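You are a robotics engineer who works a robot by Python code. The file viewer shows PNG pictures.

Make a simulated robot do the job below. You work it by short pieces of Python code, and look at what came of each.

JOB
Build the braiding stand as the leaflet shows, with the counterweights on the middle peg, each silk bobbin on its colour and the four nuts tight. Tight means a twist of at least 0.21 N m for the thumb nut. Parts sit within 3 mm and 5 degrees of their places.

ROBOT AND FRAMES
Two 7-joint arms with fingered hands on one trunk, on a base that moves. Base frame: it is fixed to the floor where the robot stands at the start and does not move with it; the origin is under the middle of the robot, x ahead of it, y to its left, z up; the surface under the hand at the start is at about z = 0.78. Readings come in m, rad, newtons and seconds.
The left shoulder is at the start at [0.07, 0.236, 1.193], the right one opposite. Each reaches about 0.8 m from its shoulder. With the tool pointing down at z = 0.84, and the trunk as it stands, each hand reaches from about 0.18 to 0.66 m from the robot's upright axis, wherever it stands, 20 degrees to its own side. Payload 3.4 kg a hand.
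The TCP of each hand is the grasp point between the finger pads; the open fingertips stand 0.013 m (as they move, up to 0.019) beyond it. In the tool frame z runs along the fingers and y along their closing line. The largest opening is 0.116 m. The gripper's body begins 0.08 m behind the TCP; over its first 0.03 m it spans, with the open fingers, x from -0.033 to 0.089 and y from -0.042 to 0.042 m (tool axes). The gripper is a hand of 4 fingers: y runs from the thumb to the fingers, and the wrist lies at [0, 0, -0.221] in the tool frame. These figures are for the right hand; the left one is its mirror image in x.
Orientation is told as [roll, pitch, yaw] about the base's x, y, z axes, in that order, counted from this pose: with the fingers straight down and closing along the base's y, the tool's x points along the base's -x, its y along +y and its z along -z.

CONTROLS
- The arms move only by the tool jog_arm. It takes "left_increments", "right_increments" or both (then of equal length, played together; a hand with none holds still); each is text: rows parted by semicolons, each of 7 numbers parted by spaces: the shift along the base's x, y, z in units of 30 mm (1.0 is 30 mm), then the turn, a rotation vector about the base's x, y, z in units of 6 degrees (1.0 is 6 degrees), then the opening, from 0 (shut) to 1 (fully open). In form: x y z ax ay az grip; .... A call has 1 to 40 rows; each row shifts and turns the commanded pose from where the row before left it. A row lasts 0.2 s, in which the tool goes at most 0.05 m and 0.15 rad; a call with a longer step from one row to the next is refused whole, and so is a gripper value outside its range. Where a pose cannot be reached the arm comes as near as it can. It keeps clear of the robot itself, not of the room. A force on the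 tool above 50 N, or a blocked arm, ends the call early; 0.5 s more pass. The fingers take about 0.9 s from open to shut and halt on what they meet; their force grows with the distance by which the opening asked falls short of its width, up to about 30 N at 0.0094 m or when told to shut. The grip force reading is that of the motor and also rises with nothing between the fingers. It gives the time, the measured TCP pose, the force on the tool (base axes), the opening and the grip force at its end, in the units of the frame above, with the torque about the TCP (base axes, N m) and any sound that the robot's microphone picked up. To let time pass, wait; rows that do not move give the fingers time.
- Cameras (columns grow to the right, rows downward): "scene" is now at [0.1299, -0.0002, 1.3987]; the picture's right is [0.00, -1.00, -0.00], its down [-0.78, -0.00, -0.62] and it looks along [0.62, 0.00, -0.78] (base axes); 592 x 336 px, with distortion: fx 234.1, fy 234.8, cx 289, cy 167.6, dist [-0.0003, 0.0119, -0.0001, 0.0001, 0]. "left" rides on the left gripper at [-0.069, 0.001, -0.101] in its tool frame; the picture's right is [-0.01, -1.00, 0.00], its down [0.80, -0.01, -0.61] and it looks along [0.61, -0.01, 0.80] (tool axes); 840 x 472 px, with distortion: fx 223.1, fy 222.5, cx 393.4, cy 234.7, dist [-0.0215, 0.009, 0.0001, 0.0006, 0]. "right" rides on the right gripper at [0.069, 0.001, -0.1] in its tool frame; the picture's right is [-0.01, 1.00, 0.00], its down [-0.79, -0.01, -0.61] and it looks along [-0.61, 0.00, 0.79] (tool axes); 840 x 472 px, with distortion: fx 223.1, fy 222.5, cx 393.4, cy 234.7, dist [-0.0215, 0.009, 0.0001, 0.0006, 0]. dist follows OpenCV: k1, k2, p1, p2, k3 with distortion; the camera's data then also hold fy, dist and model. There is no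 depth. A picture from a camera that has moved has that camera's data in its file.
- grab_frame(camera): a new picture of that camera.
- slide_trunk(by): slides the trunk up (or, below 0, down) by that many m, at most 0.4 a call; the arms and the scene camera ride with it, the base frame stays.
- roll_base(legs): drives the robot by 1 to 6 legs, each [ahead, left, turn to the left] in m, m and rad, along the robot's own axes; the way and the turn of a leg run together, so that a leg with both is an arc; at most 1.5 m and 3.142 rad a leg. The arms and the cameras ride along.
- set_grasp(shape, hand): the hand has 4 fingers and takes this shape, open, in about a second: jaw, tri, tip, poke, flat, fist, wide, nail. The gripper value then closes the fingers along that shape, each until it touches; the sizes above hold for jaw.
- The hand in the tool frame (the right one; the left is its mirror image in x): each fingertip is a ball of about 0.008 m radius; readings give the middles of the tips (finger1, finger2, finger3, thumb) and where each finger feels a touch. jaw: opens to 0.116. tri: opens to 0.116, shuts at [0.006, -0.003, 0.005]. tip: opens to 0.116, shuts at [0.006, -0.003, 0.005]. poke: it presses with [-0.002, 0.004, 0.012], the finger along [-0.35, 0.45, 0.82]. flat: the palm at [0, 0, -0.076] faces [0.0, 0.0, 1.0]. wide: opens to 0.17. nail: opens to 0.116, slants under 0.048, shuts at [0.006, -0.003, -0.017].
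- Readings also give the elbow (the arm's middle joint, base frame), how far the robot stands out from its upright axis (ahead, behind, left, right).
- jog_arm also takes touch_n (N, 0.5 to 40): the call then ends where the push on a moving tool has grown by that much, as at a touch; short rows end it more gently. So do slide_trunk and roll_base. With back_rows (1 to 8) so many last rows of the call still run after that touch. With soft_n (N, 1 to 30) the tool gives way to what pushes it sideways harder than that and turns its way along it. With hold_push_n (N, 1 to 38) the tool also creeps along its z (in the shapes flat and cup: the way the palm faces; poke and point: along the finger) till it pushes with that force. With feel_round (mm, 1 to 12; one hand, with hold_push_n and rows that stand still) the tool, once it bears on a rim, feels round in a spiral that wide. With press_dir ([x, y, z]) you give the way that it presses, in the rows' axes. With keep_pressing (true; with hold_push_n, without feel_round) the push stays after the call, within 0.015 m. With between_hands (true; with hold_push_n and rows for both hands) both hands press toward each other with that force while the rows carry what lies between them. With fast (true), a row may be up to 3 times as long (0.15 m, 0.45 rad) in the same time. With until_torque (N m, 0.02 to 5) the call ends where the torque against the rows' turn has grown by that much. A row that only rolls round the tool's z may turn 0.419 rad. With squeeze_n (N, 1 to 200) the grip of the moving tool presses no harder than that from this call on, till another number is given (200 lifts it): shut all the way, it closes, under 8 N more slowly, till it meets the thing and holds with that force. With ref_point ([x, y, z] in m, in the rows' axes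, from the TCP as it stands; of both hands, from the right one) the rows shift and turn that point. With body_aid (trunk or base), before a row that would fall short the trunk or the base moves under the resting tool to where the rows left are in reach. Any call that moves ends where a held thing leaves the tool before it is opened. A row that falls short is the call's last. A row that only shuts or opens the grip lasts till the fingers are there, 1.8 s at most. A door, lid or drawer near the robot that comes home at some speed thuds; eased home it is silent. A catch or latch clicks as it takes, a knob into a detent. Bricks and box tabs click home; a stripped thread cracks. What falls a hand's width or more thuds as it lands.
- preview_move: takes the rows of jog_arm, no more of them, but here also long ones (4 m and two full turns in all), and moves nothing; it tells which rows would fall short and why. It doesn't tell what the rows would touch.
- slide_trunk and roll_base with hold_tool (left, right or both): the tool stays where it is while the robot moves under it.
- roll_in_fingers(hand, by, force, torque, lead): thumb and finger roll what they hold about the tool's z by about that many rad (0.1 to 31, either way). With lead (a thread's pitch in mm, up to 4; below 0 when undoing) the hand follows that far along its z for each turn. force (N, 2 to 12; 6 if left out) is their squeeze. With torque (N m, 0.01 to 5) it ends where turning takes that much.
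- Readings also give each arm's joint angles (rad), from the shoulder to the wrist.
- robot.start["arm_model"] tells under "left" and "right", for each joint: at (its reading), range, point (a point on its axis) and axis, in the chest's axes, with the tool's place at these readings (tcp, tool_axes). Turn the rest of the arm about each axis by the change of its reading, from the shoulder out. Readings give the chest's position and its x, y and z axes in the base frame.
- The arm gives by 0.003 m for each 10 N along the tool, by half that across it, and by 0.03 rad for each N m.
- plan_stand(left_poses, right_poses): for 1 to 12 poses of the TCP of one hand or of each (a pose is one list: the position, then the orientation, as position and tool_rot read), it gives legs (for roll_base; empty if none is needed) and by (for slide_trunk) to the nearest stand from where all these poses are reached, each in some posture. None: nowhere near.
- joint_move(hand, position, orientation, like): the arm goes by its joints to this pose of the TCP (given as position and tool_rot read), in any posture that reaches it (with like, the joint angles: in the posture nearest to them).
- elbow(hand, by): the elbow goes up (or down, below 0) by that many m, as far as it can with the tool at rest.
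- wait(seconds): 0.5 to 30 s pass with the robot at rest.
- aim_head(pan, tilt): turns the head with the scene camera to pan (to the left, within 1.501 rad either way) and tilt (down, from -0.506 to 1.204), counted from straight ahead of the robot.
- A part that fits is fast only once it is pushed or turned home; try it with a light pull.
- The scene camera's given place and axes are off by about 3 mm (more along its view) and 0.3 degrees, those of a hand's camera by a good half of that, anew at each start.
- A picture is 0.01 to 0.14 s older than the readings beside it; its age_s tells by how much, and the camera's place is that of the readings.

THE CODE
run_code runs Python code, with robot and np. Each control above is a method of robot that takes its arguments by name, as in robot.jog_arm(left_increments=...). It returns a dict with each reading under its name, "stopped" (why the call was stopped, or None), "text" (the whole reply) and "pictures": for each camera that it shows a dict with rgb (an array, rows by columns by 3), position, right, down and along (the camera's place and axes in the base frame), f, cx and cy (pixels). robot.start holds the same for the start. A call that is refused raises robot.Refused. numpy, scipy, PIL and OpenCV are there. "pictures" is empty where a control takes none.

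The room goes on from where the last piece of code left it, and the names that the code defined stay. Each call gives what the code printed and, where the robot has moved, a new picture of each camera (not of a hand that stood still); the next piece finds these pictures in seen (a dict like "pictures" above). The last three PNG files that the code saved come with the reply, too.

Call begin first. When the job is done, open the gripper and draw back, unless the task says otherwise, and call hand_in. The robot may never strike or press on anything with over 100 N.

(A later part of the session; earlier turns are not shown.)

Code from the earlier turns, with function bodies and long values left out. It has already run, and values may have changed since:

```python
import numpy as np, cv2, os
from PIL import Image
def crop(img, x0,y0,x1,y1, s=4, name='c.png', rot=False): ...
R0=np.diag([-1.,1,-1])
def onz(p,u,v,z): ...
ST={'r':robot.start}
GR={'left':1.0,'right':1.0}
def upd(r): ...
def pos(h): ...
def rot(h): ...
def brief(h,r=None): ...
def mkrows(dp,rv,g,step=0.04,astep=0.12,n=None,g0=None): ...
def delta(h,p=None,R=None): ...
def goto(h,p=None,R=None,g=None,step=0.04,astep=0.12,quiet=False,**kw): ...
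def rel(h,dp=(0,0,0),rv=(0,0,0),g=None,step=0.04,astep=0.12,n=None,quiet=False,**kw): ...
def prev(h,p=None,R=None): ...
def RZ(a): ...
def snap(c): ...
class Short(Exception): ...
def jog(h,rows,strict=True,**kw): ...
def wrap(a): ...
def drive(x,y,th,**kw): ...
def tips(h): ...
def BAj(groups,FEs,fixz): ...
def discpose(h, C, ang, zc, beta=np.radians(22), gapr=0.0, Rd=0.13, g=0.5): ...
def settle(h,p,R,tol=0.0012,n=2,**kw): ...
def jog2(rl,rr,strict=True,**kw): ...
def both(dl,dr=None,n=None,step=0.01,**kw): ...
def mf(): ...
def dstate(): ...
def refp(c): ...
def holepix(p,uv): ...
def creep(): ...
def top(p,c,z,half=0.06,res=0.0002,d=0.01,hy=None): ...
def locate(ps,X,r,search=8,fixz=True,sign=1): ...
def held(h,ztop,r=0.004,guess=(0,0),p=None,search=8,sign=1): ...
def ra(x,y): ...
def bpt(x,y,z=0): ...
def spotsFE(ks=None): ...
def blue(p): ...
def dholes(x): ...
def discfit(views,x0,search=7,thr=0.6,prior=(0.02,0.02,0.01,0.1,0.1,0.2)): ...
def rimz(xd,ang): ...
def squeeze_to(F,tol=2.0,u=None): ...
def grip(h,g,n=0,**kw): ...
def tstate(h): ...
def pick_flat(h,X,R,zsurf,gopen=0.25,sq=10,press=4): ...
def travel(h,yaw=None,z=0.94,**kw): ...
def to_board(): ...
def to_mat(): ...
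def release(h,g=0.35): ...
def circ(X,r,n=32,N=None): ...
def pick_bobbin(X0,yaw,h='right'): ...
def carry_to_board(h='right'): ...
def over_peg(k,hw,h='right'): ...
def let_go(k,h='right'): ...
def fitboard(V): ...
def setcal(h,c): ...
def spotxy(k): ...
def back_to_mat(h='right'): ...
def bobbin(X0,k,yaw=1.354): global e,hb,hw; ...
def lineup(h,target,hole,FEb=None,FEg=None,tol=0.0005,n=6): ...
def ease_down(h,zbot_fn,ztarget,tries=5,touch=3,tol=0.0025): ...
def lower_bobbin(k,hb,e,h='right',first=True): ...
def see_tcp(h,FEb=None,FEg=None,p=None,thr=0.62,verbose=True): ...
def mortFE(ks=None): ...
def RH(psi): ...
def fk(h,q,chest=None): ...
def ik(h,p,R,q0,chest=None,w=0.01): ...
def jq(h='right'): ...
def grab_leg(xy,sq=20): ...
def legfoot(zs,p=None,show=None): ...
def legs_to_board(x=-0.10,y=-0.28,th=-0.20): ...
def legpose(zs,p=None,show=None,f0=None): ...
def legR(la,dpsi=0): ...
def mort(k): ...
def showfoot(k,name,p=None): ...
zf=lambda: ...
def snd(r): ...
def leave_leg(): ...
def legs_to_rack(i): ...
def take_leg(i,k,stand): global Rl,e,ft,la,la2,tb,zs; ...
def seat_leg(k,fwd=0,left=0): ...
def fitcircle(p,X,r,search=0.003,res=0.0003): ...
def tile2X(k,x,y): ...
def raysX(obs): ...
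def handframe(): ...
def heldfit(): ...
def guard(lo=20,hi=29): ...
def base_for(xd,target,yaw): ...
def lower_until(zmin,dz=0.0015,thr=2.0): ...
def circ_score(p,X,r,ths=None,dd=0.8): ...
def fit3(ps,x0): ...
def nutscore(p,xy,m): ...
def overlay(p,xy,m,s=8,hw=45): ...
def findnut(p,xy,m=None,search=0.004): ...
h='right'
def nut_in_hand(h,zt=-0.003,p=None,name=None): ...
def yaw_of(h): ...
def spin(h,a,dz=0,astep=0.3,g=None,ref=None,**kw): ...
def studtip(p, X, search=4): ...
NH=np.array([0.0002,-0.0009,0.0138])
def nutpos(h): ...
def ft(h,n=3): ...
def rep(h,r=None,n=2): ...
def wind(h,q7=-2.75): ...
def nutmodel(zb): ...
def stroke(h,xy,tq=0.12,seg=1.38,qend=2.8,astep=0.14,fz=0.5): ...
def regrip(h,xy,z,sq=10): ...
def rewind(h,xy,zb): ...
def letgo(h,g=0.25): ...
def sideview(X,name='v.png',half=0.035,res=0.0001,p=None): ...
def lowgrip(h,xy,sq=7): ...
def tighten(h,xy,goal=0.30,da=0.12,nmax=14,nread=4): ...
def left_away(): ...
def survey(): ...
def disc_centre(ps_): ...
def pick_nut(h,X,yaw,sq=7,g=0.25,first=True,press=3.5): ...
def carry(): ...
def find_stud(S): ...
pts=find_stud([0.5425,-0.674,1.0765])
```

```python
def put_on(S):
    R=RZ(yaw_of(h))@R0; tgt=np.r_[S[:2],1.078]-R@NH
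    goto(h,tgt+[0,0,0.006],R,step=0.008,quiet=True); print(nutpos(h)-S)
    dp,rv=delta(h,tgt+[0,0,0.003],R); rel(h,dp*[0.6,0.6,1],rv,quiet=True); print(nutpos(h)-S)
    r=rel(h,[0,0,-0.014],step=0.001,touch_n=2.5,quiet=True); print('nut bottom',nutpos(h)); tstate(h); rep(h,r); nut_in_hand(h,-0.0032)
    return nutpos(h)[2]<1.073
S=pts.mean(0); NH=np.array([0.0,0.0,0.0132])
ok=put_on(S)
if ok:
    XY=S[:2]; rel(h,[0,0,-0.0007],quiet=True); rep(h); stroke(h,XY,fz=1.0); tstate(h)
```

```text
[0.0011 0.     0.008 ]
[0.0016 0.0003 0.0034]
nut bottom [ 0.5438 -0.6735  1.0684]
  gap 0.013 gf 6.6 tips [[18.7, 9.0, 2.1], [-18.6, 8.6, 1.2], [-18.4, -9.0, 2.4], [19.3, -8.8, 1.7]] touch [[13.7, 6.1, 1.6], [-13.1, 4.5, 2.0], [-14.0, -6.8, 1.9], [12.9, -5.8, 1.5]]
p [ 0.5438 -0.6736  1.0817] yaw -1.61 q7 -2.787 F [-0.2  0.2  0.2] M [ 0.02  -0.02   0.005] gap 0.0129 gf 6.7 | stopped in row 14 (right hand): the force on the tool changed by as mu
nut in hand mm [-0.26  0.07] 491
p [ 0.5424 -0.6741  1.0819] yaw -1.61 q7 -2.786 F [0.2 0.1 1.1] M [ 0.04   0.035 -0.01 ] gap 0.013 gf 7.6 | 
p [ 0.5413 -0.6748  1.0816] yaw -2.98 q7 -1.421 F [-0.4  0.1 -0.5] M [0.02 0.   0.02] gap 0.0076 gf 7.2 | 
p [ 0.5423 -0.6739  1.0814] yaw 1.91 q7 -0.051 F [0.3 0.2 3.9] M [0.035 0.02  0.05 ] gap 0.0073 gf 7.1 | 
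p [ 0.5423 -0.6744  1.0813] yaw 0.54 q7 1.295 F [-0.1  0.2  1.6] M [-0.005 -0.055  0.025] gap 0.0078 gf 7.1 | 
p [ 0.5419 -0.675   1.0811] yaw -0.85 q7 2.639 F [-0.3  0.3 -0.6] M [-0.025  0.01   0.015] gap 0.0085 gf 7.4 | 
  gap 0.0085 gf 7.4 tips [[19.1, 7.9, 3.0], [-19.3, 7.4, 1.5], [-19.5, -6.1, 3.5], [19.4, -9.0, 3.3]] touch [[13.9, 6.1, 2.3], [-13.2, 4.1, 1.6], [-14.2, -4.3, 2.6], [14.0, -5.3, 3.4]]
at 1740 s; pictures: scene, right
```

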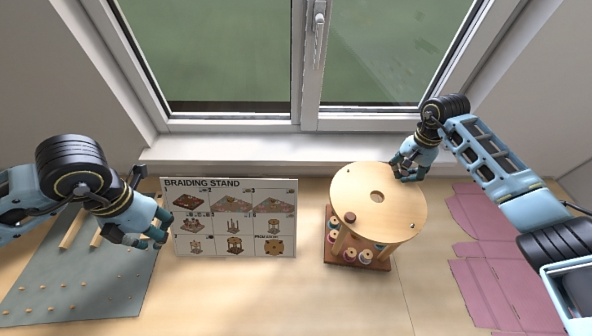

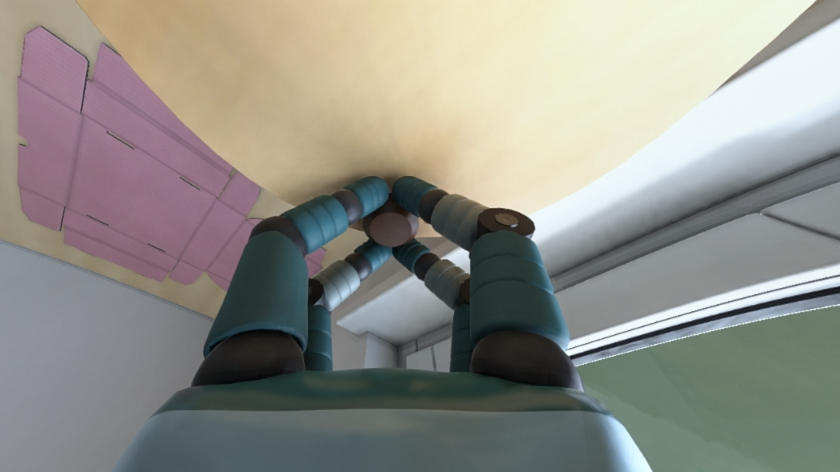

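```python
def stroke(h,xy,tq=0.12,seg=1.38,qend=2.8,astep=0.14,fz=0.5,mabs=0.10):
    F=np.array(ST['r'].get(h+'_mean force',[0,0,0]))
    while True:
        left=qend-ST['r'][h+'_joint angles'][6]
        if left<0.25: return False
        a=min(seg,left); e=(np.array(xy[:2])-nutpos(h)[:2])*0.4+np.clip(F[:2]*0.0002,-0.0005,0.0005)
        dz=-a*0.001/(2*np.pi)+np.clip((F[2]-fz)*0.0002,-0.0005,0.0005)
        r=jog(h,mkrows([e[0],e[1],dz],[0,0,-a],GR[h],n=int(np.ceil(a/astep))),ref_point=[float(v) for v in rot(h)@(NH*[1,1,0])],until_torque=tq)
        F,M=rep(h,r)
        if r['stopped']: print(r['stopped']); return True
        if M[2]>mabs: return True
        if ST['r'][h+'_finger_gap']<0.001 or F[2]>7: raise Short('grip rode up')
def run_down(XY,n=3,zb=1.068):
    for i in range(n):
        XY=rewind(h,XY,zb-0.0009*i)
        if i==0 and zb>1.0675: regrip(h,XY,1.0805,sq=7)
        else: lowgrip(h,XY)
        if stroke(h,XY): return XY,True
    return XY,False
XY,hit=run_down(XY); print(hit); tstate(h)
```

```text
nut seen at [[0.5429, -0.676], [0.5423, -0.6745], [0.5406, -0.6745], [0.5408, -0.6777]] tri [ 0.5416 -0.6753  1.0832] bottom z 1.0702 [0.0006, 0.0004, 0.0005, 0.0009]
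open at [ 0.5423 -0.6751  1.0805] F [ 0.41 -0.32  1.39] touch [None, None, [-0.0179, -0.0249, 0.014], [0.0208, -0.0231, 0.0139]]
  gap 0.011 gf 5.6 tips [[19.3, 10.3, 3.5], [-19.4, 8.0, 1.4], [-19.5, -9.0, 3.3], [18.7, -12.0, 3.4]] touch [[14.4, 6.1, 2.9], [-11.6, 5.0, 2.8], [-13.5, -7.0, 3.0], [12.8, -8.6, 4.1]]
p [ 0.5426 -0.675   1.0804] yaw -1.63 q7 -2.763 F [0.1 0.2 0.2] M [0.045 0.01  0.02 ] gap 0.011 gf 5.3 | 
p [ 0.541  -0.6762  1.0798] yaw -3.01 q7 -1.401 F [0.7 0.2 0.1] M [-0.015 -0.01   0.02 ] gap 0.0111 gf 4.5 | 
p [ 0.5411 -0.6733  1.079 ] yaw 1.9 q7 -0.04 F [-0.1  0.7 -0.1] M [ 0.005 -0.005  0.025] gap 0.0101 gf 5.3 | 
p [ 0.5398 -0.6763  1.0817] yaw 0.52 q7 1.314 F [ 0.5  0.6 -0.4] M [ 0.03  -0.015  0.02 ] gap 0.0094 gf 5.3 | 
p [ 0.542  -0.6751  1.0789] yaw -0.86 q7 2.649 F [-0.  -0.1 -0.2] M [-0.015 -0.005  0.02 ] gap 0.0094 gf 4.7 | 
nut seen at [[0.5433, -0.6742], [0.5424, -0.674], [0.5415, -0.6739], [0.5423, -0.6755]] tri [ 0.5424 -0.6743  1.0812] bottom z 1.0682 [0.0008, 0.0005, 0.0002, 0.0004]
open at [ 0.5428 -0.6747  1.0795] F [-0.18 -0.06  0.11] touch [None, None, None, [0.0139, -0.0232, 0.0147]]
open at [ 0.5428 -0.6745  1.0792] F [-0.27 -0.46  3.52] touch [[0.0176, 0.0234, 0.0137], None, None, [0.0169, -0.0212, 0.0145]]
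  gap 0.0092 gf 6.9 tips [[19.1, 8.0, 3.9], [-19.1, 8.0, 2.8], [-18.6, -9.0, 2.6], [19.1, -10.0, 2.9]] touch [[12.2, 5.9, 3.3], [-13.3, 5.2, 3.2], [-13.2, -6.9, 3.3], [14.5, -7.9, 3.3]]
p [ 0.543  -0.6747  1.0794] yaw -1.64 q7 -2.752 F [-0.2  0.3  1.4] M [-0.03  0.    0.  ] gap 0.0092 gf 6.8 | 
p [ 0.5426 -0.6744  1.0792] yaw -3.02 q7 -1.389 F [-0.5 -0.1  1.4] M [-0.005 -0.015  0.065] gap 0.0092 gf 6.6 | 
p [ 0.5434 -0.6739  1.078 ] yaw 1.88 q7 -0.021 F [-1.8  1.5  0.7] M [ 0.015 -0.02   0.04 ] gap 0.0092 gf 7.3 | 
p [ 0.5431 -0.6744  1.0779] yaw 0.5 q7 1.342 F [-1.   2.1  0. ] M [0.015 0.02  0.04 ] gap 0.0088 gf 7.0 | 
p [ 0.5412 -0.675   1.078 ] yaw -0.88 q7 2.677 F [ 0.2  1.3 -0.1] M [ 0.02  -0.045  0.   ] gap 0.0083 gf 6.9 | 
nut seen at [[0.5436, -0.6745], [0.5424, -0.6757], [0.5421, -0.6748], [0.5428, -0.6774]] tri [ 0.5428 -0.6754  1.08  ] bottom z 1.067 [0.0013, 0.0009, 0.0004, 0.0012]
open at [ 0.5419 -0.6768  1.0801] F [-0.33  0.15  1.71] touch [None, None, None, [0.0193, -0.0221, 0.0135]]
  gap 0.0126 gf 4.7 tips [[19.1, 9.8, 2.5], [-19.1, 9.5, 2.8], [-19.0, -10.2, 2.3], [19.2, -10.9, 3.7]] touch [[13.5, 5.9, 2.9], [-11.9, 6.2, 2.6], [-12.3, -7.1, 2.4], [13.2, -8.5, 2.8]]
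p [ 0.542  -0.6765  1.0798] yaw -1.62 q7 -2.775 F [-0.1  0.8  0.9] M [ 0.005 -0.005 -0.01 ] gap 0.0126 gf 4.8 | 
p [ 0.5434 -0.6742  1.079 ] yaw -3.0 q7 -1.407 F [-0.8  0.3  1.7] M [0.025 0.015 0.025] gap 0.0116 gf 4.8 | 
p [ 0.5429 -0.6745  1.0796] yaw 1.9 q7 -0.042 F [-0.7  1.9 -0. ] M [0.015 0.005 0.02 ] gap 0.0054 gf 5.3 | 
p [ 0.5435 -0.6739  1.0803] yaw 0.52 q7 1.328 F [-0.4 -0.1  1.8] M [-0.03  0.01  0.02] gap 0.0052 gf 5.1 | 
p [ 0.5428 -0.6739  1.0804] yaw -0.86 q7 2.677 F [-0.1  0.7  1.4] M [0.03  0.04  0.035] gap 0.0052 gf 5.1 | 
False
  gap 0.0052 gf 5.1 tips [[19.4, 8.5, 4.9], [-18.8, 8.1, 3.9], [-19.2, -8.5, 3.0], [18.4, -8.2, 3.8]] touch [[14.7, 5.6, 3.8], [-12.4, 5.2, 4.0], [-14.6, -5.2, 3.0], [13.5, -6.4, 3.9]]
at 1828 s; pictures: scene, right, n.png
```

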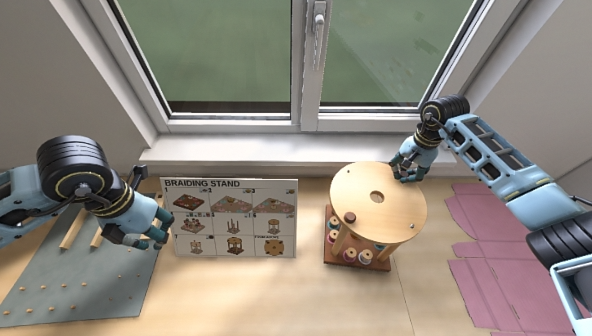

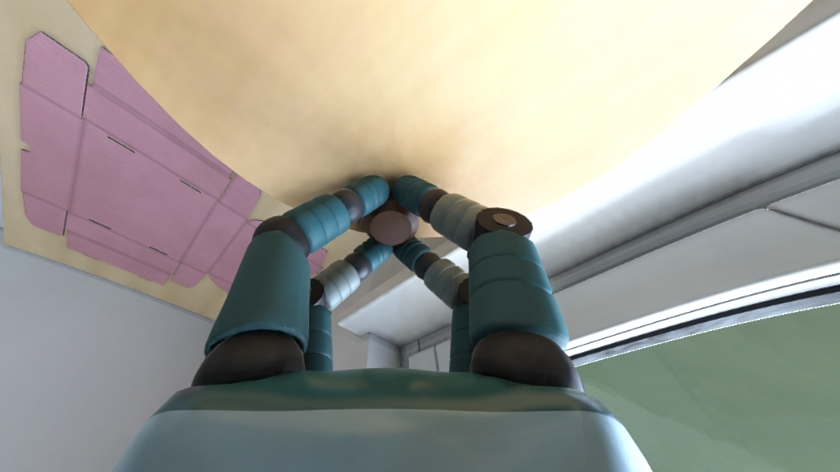

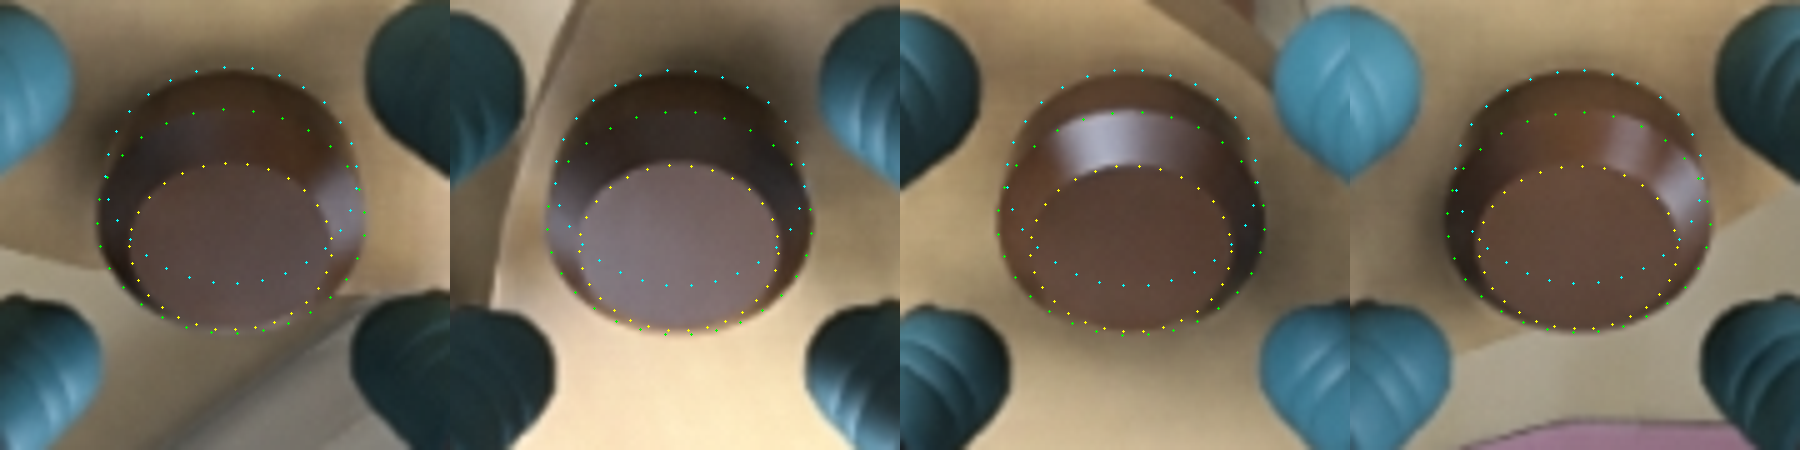

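```python
def lowgrip(h,xy,sq=7,press=3.0):
    R=RZ(yaw_of(h))@R0; t=np.r_[xy[:2],1.083]-R@(NH*[1,1,0])
    goto(h,np.r_[t[:2],max(pos(h)[2],1.083)],R,g=0.22,quiet=True); dp,_=delta(h,t,R); rel(h,dp*[0.7,0.7,1],quiet=True,step=0.002)
    rel(h,[0,0,-0.007],step=0.001,touch_n=2.5,quiet=True)
    for i in range(6):
        F,_=ft(h,1)
        if F[2]>press: break
        rel(h,[0,0,-0.0006],quiet=True)
    print('open at',pos(h),'F',F)
    grip(h,0.0,n=5,squeeze_n=sq,strict=False); jog(h,[[0,0,0,0,0,0,0]]*2,strict=False); tstate(h); return rep(h)
XY=rewind(h,XY,1.066); lowgrip(h,XY)
jog(h,[[0,0,0,0,0,0,0]]*3,strict=False,squeeze_n=10); tstate(h); rep(h)
hit=stroke(h,XY,seg=0.5,astep=0.07,fz=0.0); print(hit); tstate(h)
```

```text
nut seen at [[0.5431, -0.6753], [0.5431, -0.6746], [0.5406, -0.6744], [0.5421, -0.677]] tri [ 0.5423 -0.6751  1.081 ] bottom z 1.068 [0.0008, 0.0005, 0.0004, 0.0005]
open at [ 0.5421 -0.6756  1.0806] F [ 0.08 -0.56  3.84]
  gap 0.0113 gf 5.3 tips [[19.1, 10.9, 2.9], [-19.5, 6.6, 2.5], [-18.5, -7.3, 2.6], [18.7, -12.6, 3.1]] touch [[13.5, 6.8, 3.9], [-14.6, 4.0, 3.0], [-13.4, -5.1, 1.9], [13.6, -8.8, 3.9]]
p [ 0.5418 -0.6743  1.0806] yaw -1.61 q7 -2.787 F [ 0.3 -0.5  1.5] M [ 0.03  -0.025  0.025] gap 0.0097 gf 6.0 | 
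  gap 0.0099 gf 6.7 tips [[19.0, 10.3, 2.8], [-19.5, 6.6, 2.5], [-18.5, -7.3, 2.6], [19.1, -11.4, 3.8]] touch [[14.1, 6.4, 3.1], [-14.5, 3.7, 3.0], [-14.4, -4.9, 3.7], [14.4, -9.2, 3.3]]
p [ 0.5419 -0.6743  1.0802] yaw -1.6 q7 -2.786 F [ 0.6 -0.   0.9] M [-0.015  0.01  -0.02 ] gap 0.0096 gf 8.9 | 
p [ 0.5418 -0.6741  1.0799] yaw -2.1 q7 -2.286 F [-0.2 -0.5 -0.2] M [-0.025  0.015  0.06 ] gap 0.0078 gf 10.2 | 
p [ 0.5426 -0.6745  1.0786] yaw -2.6 q7 -1.787 F [-0.  -0.1  0.1] M [0.005 0.01  0.01 ] gap 0.0077 gf 10.2 | 
p [ 0.5427 -0.6742  1.0785] yaw -3.1 q7 -1.292 F [ 0.  -0.4 -0. ] M [0.   0.05 0.04] gap 0.0077 gf 9.9 | 
p [ 0.5425 -0.6749  1.0785] yaw 2.69 q7 -0.806 F [-1.2  1.2  0.1] M [ 0.005 -0.01   0.05 ] gap 0.0077 gf 9.7 | 
p [ 0.5417 -0.6744  1.0788] yaw 2.18 q7 -0.307 F [-1.2  2.8 -0. ] M [0.045 0.03  0.04 ] gap 0.0077 gf 10.3 | 
p [ 0.5411 -0.674   1.0794] yaw 1.68 q7 0.195 F [-2.5  4.  -0.1] M [0.075 0.005 0.105] gap 0.0077 gf 9.9 | 
True
  gap 0.0077 gf 9.9 tips [[18.8, 7.2, 2.8], [-18.7, 6.0, 3.4], [-19.3, -6.9, 2.5], [19.9, -8.4, 3.4]] touch [[14.7, 4.5, 3.0], None, [-14.8, -4.0, 2.4], [14.7, -5.8, 1.5]]
at 1865 s; pictures: scene, right, n.png
```

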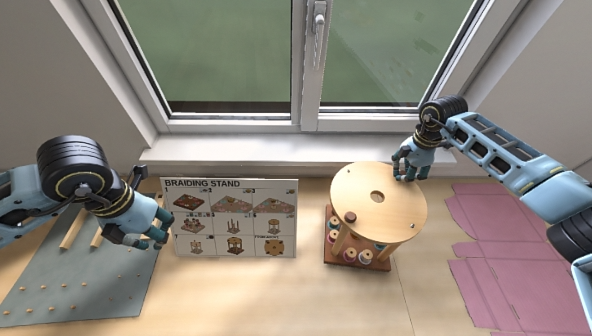

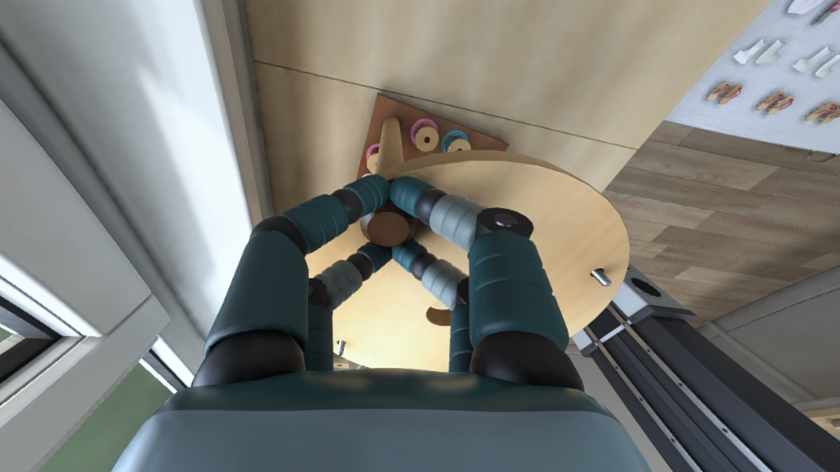

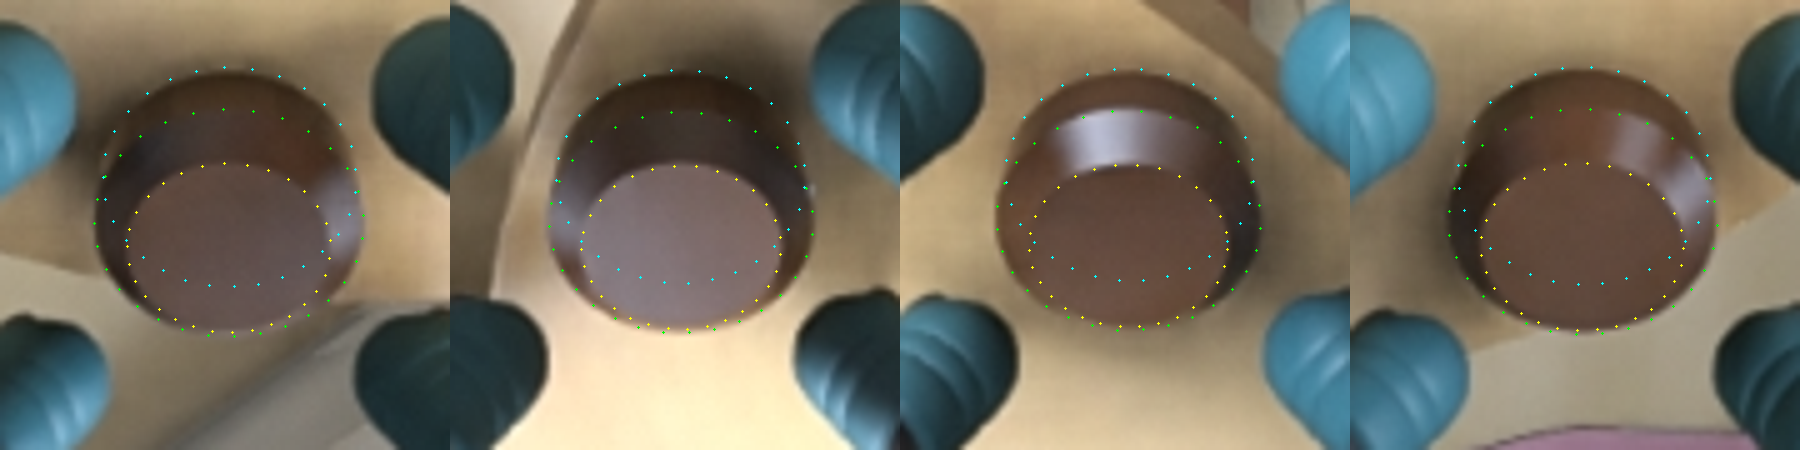

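```python
def unload(h,tol=1.2,n=4):
    for i in range(n):
        F,M=ft(h,1)
        if np.linalg.norm(F[:2])<tol: break
        e=np.clip(F[:2]*0.00025,-0.001,0.001); rel(h,[e[0],e[1],0],quiet=True,strict=False)
    rep(h)
unload(h)
tighten(h,XY,goal=0.32,da=0.15,nmax=14,nread=4)
```

```text
p [ 0.5401 -0.6742  1.0784] yaw 1.68 q7 0.202 F [0.7 0.6 0.2] M [ 0.035 -0.02   0.04 ] gap 0.0077 gf 10.2 | 
p [ 0.5396 -0.674   1.0774] yaw 1.53 q7 0.346 F [-0.5  0.7 -0. ] M [0.012 0.002 0.038] gap 0.0077 gf 10.3 | 
p [ 0.5396 -0.6735  1.0774] yaw 1.38 q7 0.494 F [-0.8  0.5  0.1] M [0.018 0.008 0.082] gap 0.0077 gf 10.1 | 
p [ 0.5422 -0.6737  1.0778] yaw 1.23 q7 0.642 F [-0.5  0.6  0. ] M [ 0.    -0.012  0.072] gap 0.0077 gf 9.6 | 
p [ 0.5395 -0.6725  1.0775] yaw 1.08 q7 0.794 F [ 1.3 -0.  -0. ] M [-0.038 -0.012  0.12 ] gap 0.0079 gf 9.5 | 
p [ 0.5396 -0.6728  1.0777] yaw 0.94 q7 0.937 F [ 1.3  2.  -0.4] M [ 0.008 -0.035  0.103] gap 0.0076 gf 10.0 | 
p [ 0.5399 -0.6723  1.0778] yaw 0.79 q7 1.087 F [ 1.   0.9 -0.4] M [-0.018 -0.028  0.122] gap 0.0076 gf 10.4 | 
p [ 0.5401 -0.6725  1.079 ] yaw 0.64 q7 1.234 F [ 0.4  1.3 -2.9] M [ 0.018 -0.018  0.115] gap 0.0075 gf 10.0 | 
p [ 0.5419 -0.671   1.0777] yaw 0.49 q7 1.381 F [-0.2  1.2 -0.9] M [0.002 0.01  0.158] gap 0.0075 gf 9.8 | 
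p [ 0.5414 -0.6709  1.0779] yaw 0.34 q7 1.525 F [ 1.3  1.  -0.2] M [ 0.015 -0.01   0.095] gap 0.0075 gf 10.2 | 
p [ 0.5415 -0.6705  1.0781] yaw 0.19 q7 1.676 F [ 1.1  0.6 -0.2] M [ 0.017 -0.002  0.145] gap 0.0075 gf 9.6 | 
p [ 0.5424 -0.6705  1.0781] yaw 0.04 q7 1.819 F [ 0.3  0.5 -0.7] M [ 0.002 -0.025  0.163] gap 0.0072 gf 9.9 | 
p [ 0.5419 -0.6711  1.0801] yaw -0.11 q7 1.963 F [-0.   0.7 -0.6] M [ 0.002 -0.03   0.152] gap 0.0071 gf 10.2 | 
p [ 0.5412 -0.6702  1.0783] yaw -0.26 q7 2.11 F [ 1.6  0.8 -0.3] M [ 0.018 -0.09   0.208] gap 0.0069 gf 9.8 | 
p [ 0.5418 -0.6698  1.0782] yaw -0.41 q7 2.262 F [ 1.9  0.3 -0.5] M [-0.032 -0.29   0.34 ] gap 0.0062 gf 10.0 | 
  gap 0.0062 gf 10.0 tips [[19.9, 2.2, 1.4], [-19.1, 6.9, 3.0], [-18.8, -3.6, 2.9], [19.6, -6.8, 2.2]] touch [[14.3, 0.0, 1.2], None, [-14.4, -3.9, 5.1], [15.3, -6.1, 2.2]]
at 1914 s; pictures: scene, right
```

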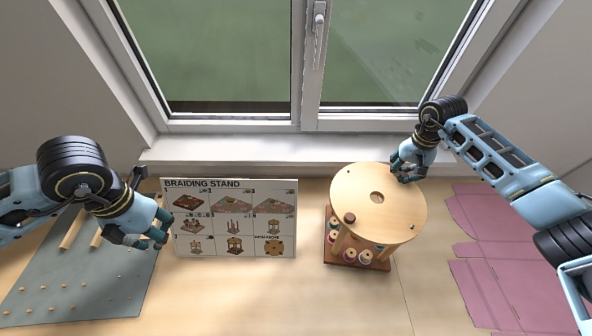

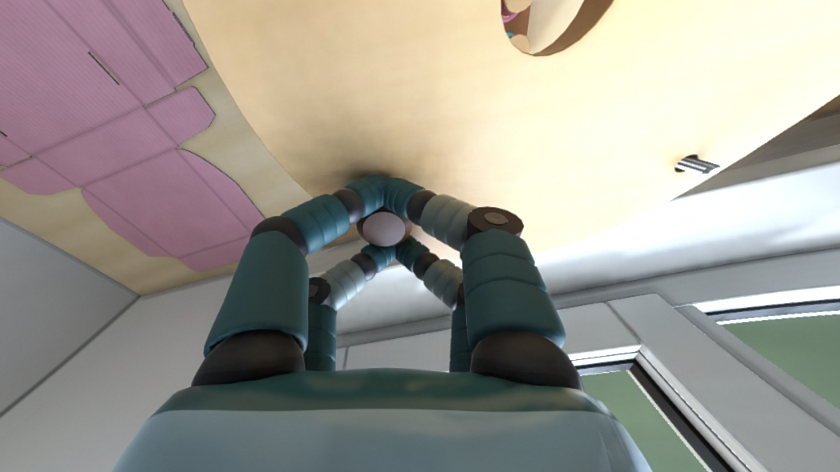

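```python
XY=rewind(h,np.array([0.5425,-0.674]),1.066); lowgrip(h,XY)
jog(h,[[0,0,0,0,0,0,0]]*3,strict=False,squeeze_n=10); tstate(h); unload(h)
tighten(h,XY,goal=0.32,da=0.12,nmax=14,nread=4); nut_in_hand(h,-0.004)
```

```text
nut seen at [[0.5416, -0.674], [0.542, -0.6737], [0.5416, -0.6747], [0.5427, -0.675]] tri [ 0.542  -0.6743  1.0794] bottom z 1.0664 [0.0006, 0.0004, 0.0004, 0.0007]
open at [ 0.5419 -0.6743  1.0804] F [-0.11 -0.99  3.91]
  gap 0.0121 gf 4.6 tips [[18.8, 11.5, 2.6], [-19.3, 8.5, 2.2], [-18.7, -10.4, 2.9], [18.7, -12.6, 4.5]] touch [[13.1, 7.5, 2.6], [-12.2, 6.1, 1.9], [-13.4, -6.7, 2.9], [14.8, -10.5, 7.1]]
p [ 0.541  -0.6745  1.079 ] yaw -1.58 q7 -2.805 F [-0.4  0.7  1.9] M [0.05  0.01  0.015] gap 0.0121 gf 4.6 | 
  gap 0.0087 gf 8.6 tips [[18.8, 9.8, 2.8], [-19.2, 7.1, 2.6], [-19.6, -7.6, 3.7], [19.2, -8.9, 2.9]] touch [[14.5, 5.9, 2.6], [-14.5, 3.2, 1.7], [-14.4, -5.1, 3.2], [14.3, -7.5, 4.3]]
p [ 0.5414 -0.6746  1.0787] yaw -1.58 q7 -2.803 F [0.6 0.3 1.2] M [ 0.005 -0.015  0.   ] gap 0.0067 gf 9.9 | 
p [ 0.5429 -0.6735  1.0781] yaw -1.7 q7 -2.688 F [-0.7 -0.4  1.8] M [0.012 0.032 0.128] gap 0.0067 gf 10.1 | 
p [ 0.5426 -0.6734  1.0784] yaw -1.82 q7 -2.569 F [0.2 0.1 0.1] M [0.025 0.018 0.183] gap 0.0067 gf 9.7 | 
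p [ 0.5425 -0.6734  1.0781] yaw -1.94 q7 -2.457 F [ 1.8 -0.7  2.2] M [ 0.002 -0.018  0.28 ] gap 0.0067 gf 9.9 | 
p [ 0.5421 -0.6749  1.0783] yaw -2.05 q7 -2.344 F [0.1 1.2 1.2] M [0.03  0.023 0.363] gap 0.0066 gf 10.1 | 
  gap 0.0066 gf 10.1 tips [[19.8, 4.9, 2.1], [-19.3, 6.8, 3.0], [-19.0, -4.1, 1.9], [18.9, -7.9, 3.3]] touch [[15.2, 2.6, 2.1], None, [-14.2, -4.8, 0.4], [15.2, -6.0, 5.3]]
nut in hand mm [ 1.   -1.07] 496
at 1947 s; pictures: scene, right, n.png
```

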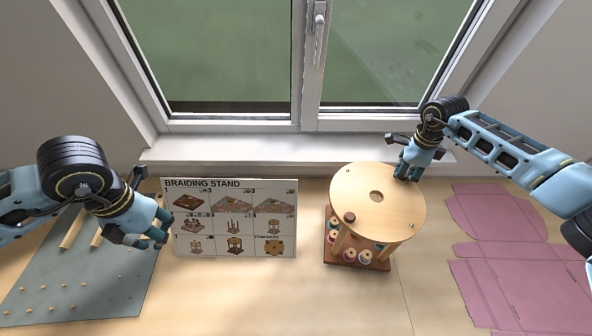

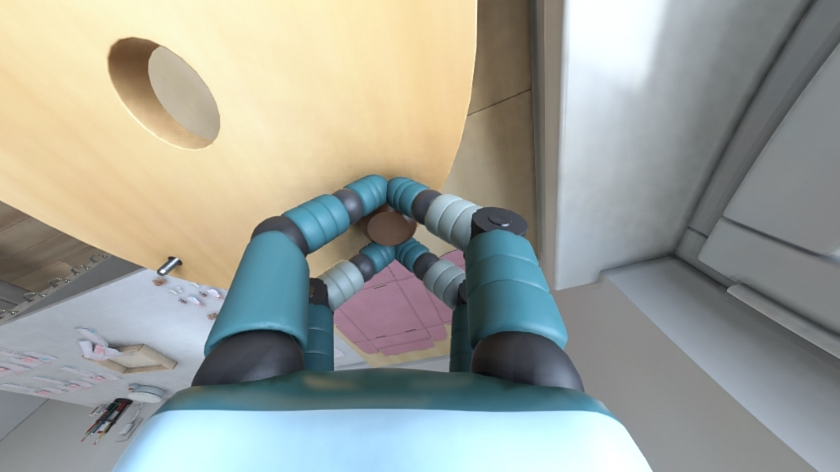

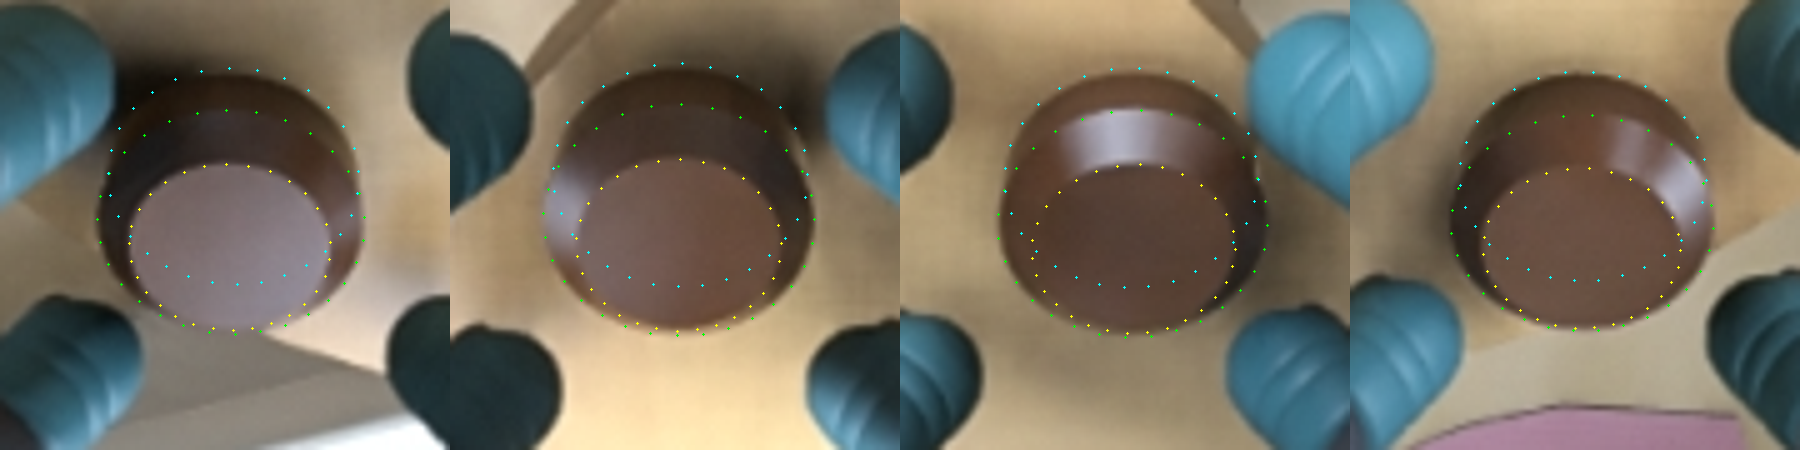

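```python
def leave_nut():
    letgo(h); rel(h,[0,0,0.03],step=0.006,quiet=True); rel(h,[0,0,1.165-pos(h)[2]],step=0.015,quiet=True)
    a=ST['r'][h+'_joint angles'][6]; d=wrap(np.pi-yaw_of(h))
    if a-d<-2.9: d-=2*np.pi
    if a-d>2.9: d+=2*np.pi
    spin(h,d,astep=0.4); jq(h)
leave_nut()
travel('right',np.pi,z=1.165,g=0.3); to_mat(); drive(0.075,0.45,0.30); upd(robot.slide_trunk(by=-0.21)); brief('left'); brief('right'); print(ST['r']['stands out'],ST['r']['left_elbow'])
```

```text
q [1.215, 0.915, -1.136, 1.41, -1.81, 1.677, -1.232] elbow [0.2445, -0.7529, 1.3634]
base [ 0.0565  0.4908 -0.088 ] stop None t 1959.8
base [0.0772 0.4456 0.292 ] stop None t 1961.4
t=1964.7 left p=[0.3032 0.802  0.9503] rpy=[0.006 0.002 0.294] F=[0.1, 0.0, -0.9] M=[0.0, 0.01, 0.0] gap=0.0113 gf=0.1 stop=None
t=1964.7 right p=[0.456  0.3047 0.9552] rpy=[ 0.001  0.003 -2.859] F=[-0.2, -0.4, -0.5] M=[-0.02, 0.03, -0.01] gap=0.035 gf=0.1 stop=None
[0.419, 0.263, 0.569, 0.562] [0.0433, 0.9538, 1.1243]
at 1965 s; pictures: scene, right, left
```

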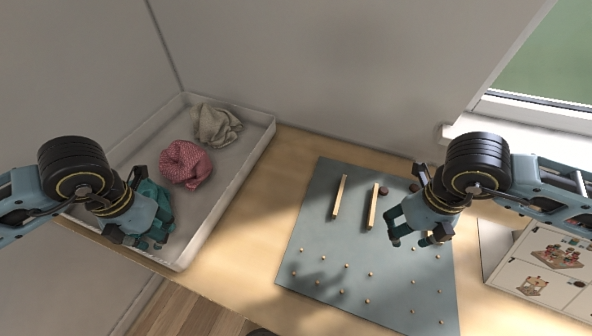

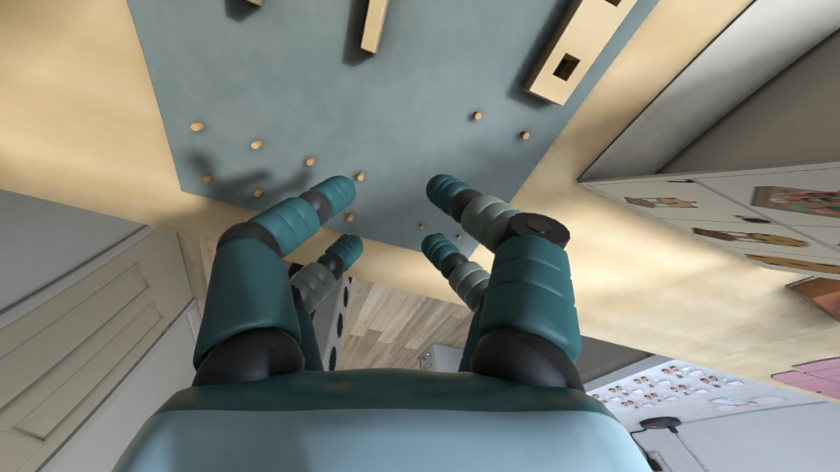

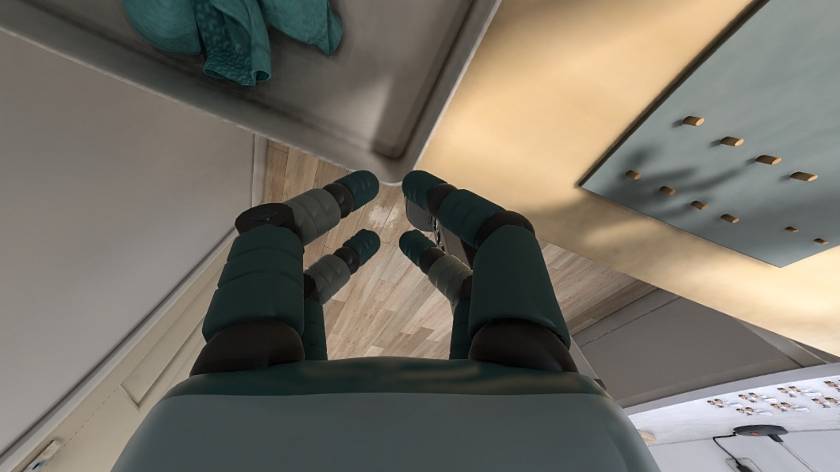

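```python
R3=RZ(1.5*np.pi)@R0
_=prev(h,[0.66,0.25,0.89],R3)
goto(h,[0.62,0.27,0.92],R3,g=0.5,step=0.025); jq(h)
goto(h,[0.665,0.255,0.875],R3,step=0.02); jq(h); pD=snap(h)
def save(g,n): (g if hasattr(g,'save') else Image.fromarray(g)).save(n)
save(top(pD,[0.67,0.29],0.80,half=0.08,res=0.00018,hy=0.09),'t.png')
N4,s=findnut(pD,[0.666,0.313],nutmodel(0.7888),search=0.008); print(N4,s)
N3,s=findnut(pD,[0.705,0.2205],nutmodel(0.7888),search=0.008); print(N3,s)
Image.fromarray(np.hstack([overlay(pD,N4,nutmodel(0.7888)),overlay(pD,N3,nutmodel(0.7888))])).save('n.png')
```

```text
every row is in reach
right fingertips at the last pose, as now bent (base frame): [[0.684, 0.271, 0.885], [0.684, 0.233, 0.885], [0.634, 0.232, 0.885], [0.633, 0.269, 0.885]]
t=1967.7 right p=[0.6194 0.271  0.9201] rpy=[ 0.001 -0.002 -1.568] F=[0.3, -0.9, 1.2] M=[-0.03, 0.02, -0.01] gap=0.0577 gf=0.0 stop=None
  q [1.054, 1.117, -1.133, 1.759, -1.796, 1.58, -2.26] elbow [0.4007, 0.0558, 1.1466]
t=1969.7 right p=[0.6663 0.2554 0.875 ] rpy=[-0.001 -0.002 -1.568] F=[-0.3, 0.6, 0.0] M=[0.01, 0.01, 0.01] gap=0.0577 gf=0.0 stop=None
  q [1.035, 0.998, -1.164, 1.473, -1.848, 1.491, -2.426] elbow [0.4157, 0.0741, 1.1303]
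[0.6677 0.3131] 511.025731088248
[0.7071 0.2198] 524.0430124027889
at 1970 s; pictures: scene, right, t.png, n.png
```

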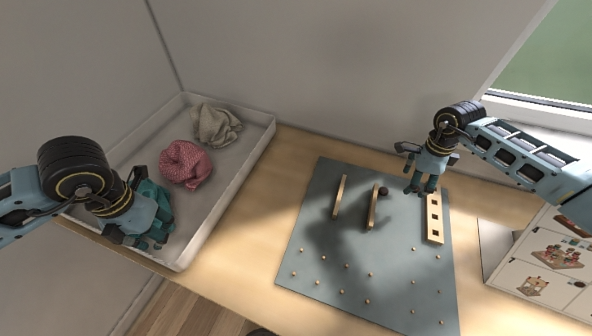

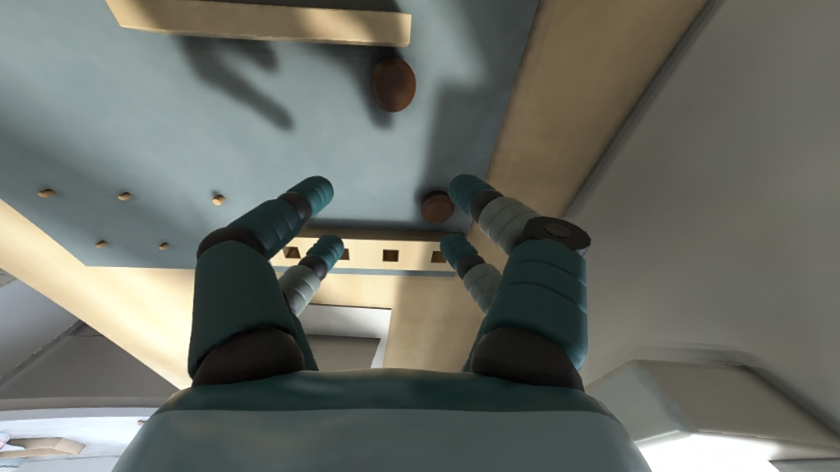

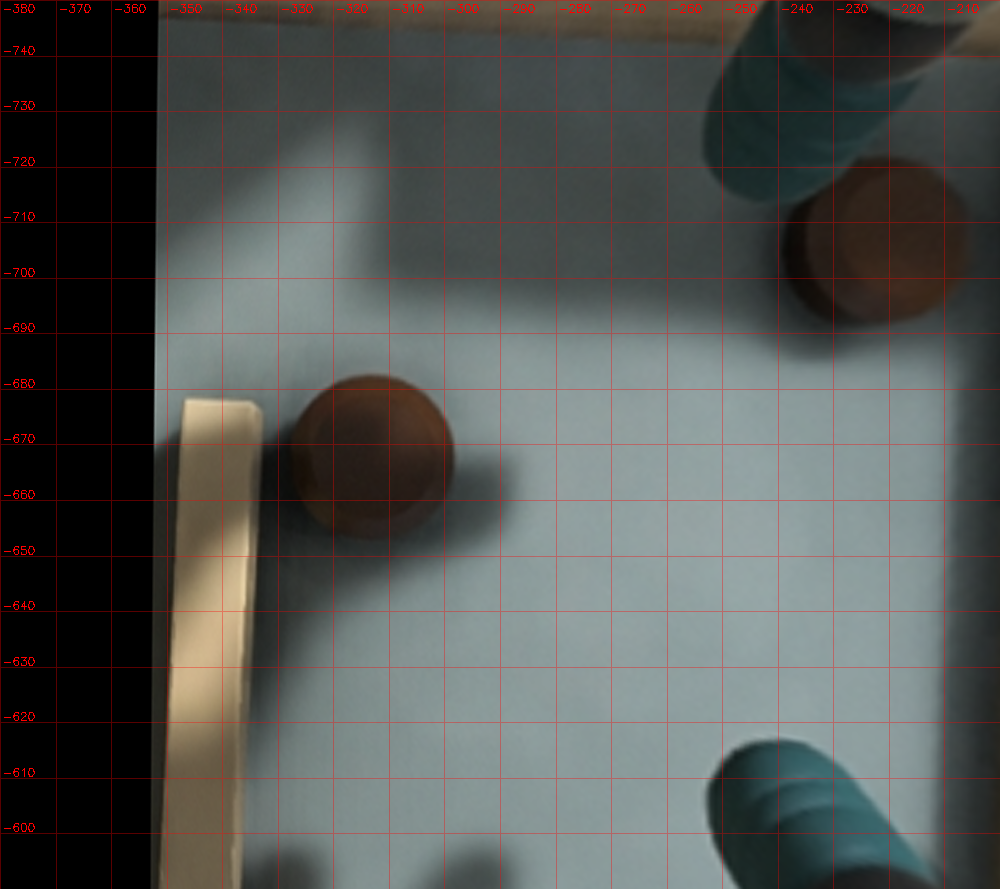

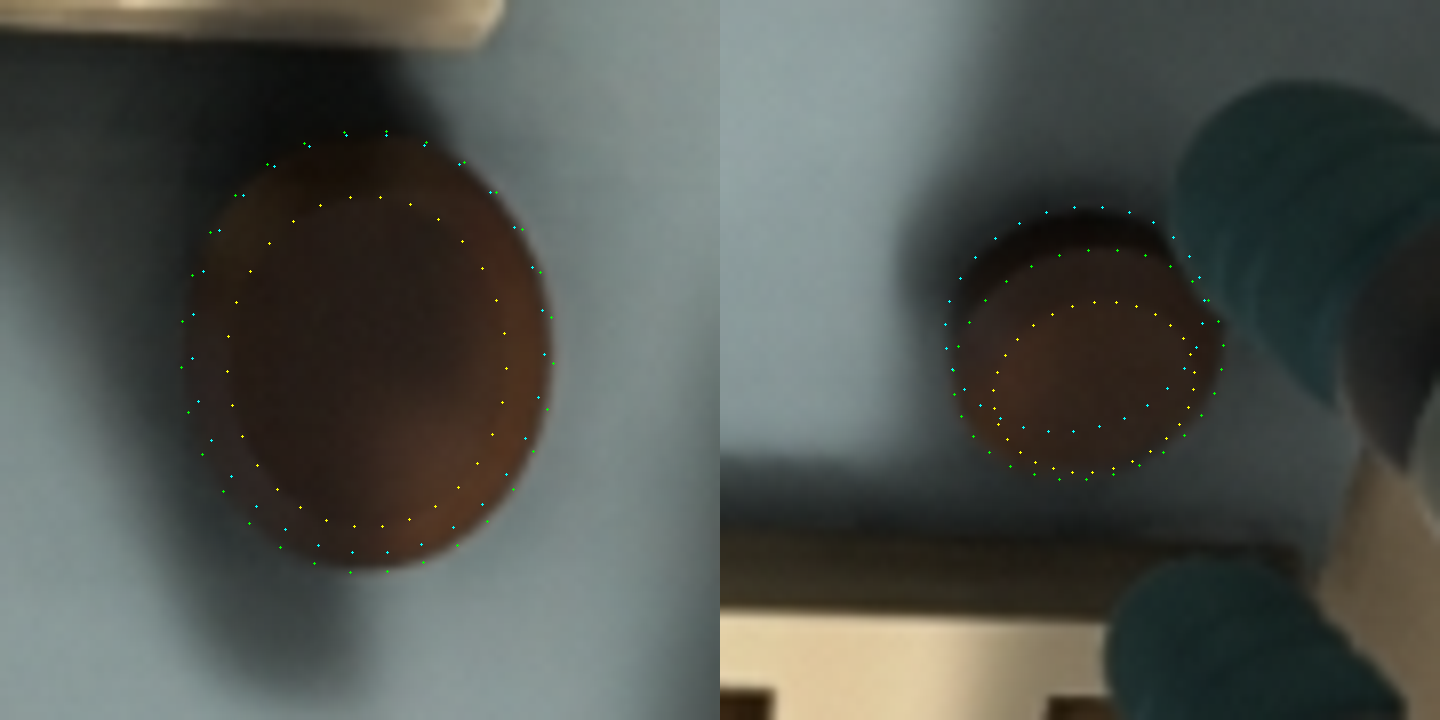

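```python
R=R3; T=np.r_[N4,0.8015]-R@np.array([0.019,0,0]); print(T)
goto(h,T+[0,0,0.045],R,g=0.42,step=0.015,quiet=True)
a,s=findnut(snap(h),N4,nutmodel(0.7888)); print(a,s)
T=np.r_[(a+N4)/2,0.8015]-R@np.array([0.019,0,0])
goto(h,T+[0,0,0.03],R,step=0.01,quiet=True)
goto(h,T+[0,0,0.003],R,step=0.003,touch_n=3); assert pos(h)[2]<0.808
settle(h,np.r_[T[:2],pos(h)[2]],R,tol=0.001)
rel(h,[0,0,-0.008],step=0.001,touch_n=2.5); tstate(h); print(ft(h,1))
p=snap(h); crop(p['rgb'],260,90,520,310,4,'r0.png')
grip(h,0.0,n=8,squeeze_n=5,strict=False); jog(h,[[0,0,0,0,0,0,0]]*3,strict=False); brief(h); tstate(h)
p=snap(h); crop(p['rgb'],260,90,520,310,4,'r.png')
```

```text
[0.6677 0.2941 0.8015]
[0.6681 0.311 ] 773.1063136297588
t=1974.6 right p=[0.6693 0.2909 0.803 ] rpy=[-0.005 -0.004 -1.573] F=[0.1, 0.4, -0.9] M=[0.01, 0.0, 0.0] gap=0.0486 gf=0.1 stop=None
t=1976.1 right p=[0.6682 0.2928 0.8007] rpy=[ 0.002 -0.005 -1.572] F=[-0.3, 0.2, 0.3] M=[-0.02, 0.03, 0.02] gap=0.0486 gf=0.0 stop=None
t=1977.4 right p=[0.6677 0.2927 0.802 ] rpy=[ 0.001  0.002 -1.574] F=[0.3, -0.6, 2.4] M=[-0.06, 0.1, -0.03] gap=0.0484 gf=0.1 stop=stopped in row 4 (right hand): the force on the tool changed by as much as was asked; the commanded pose now lies on the row's line, as far along as the tool got
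  gap 0.0484 gf 0.1 tips [[19.5, 31.8, 3.5], [-19.7, 32.3, 4.2], [-19.1, -31.8, 4.5], [18.1, -31.7, 4.6]] touch [None, None, [-18.5, -34.4, 12.6], None]
(array([ 0.28, -0.15,  2.61]), array([-0.03,  0.06, -0.01]))
t=1981.7 right p=[0.669  0.2937 0.8022] rpy=[ 0.001  0.004 -1.572] F=[-0.4, 0.0, 1.7] M=[0.02, -0.02, -0.03] gap=0.0251 gf=4.9 stop=None
  gap 0.0251 gf 4.9 tips [[19.2, 18.8, 3.4], [-19.2, 13.4, 3.2], [-18.8, -12.3, 2.3], [18.2, -21.7, 3.9]] touch [[19.9, 15.4, 5.6], None, None, [19.7, -16.8, 5.4]]
at 1982 s; pictures: scene, right, r0.png, r.png
```

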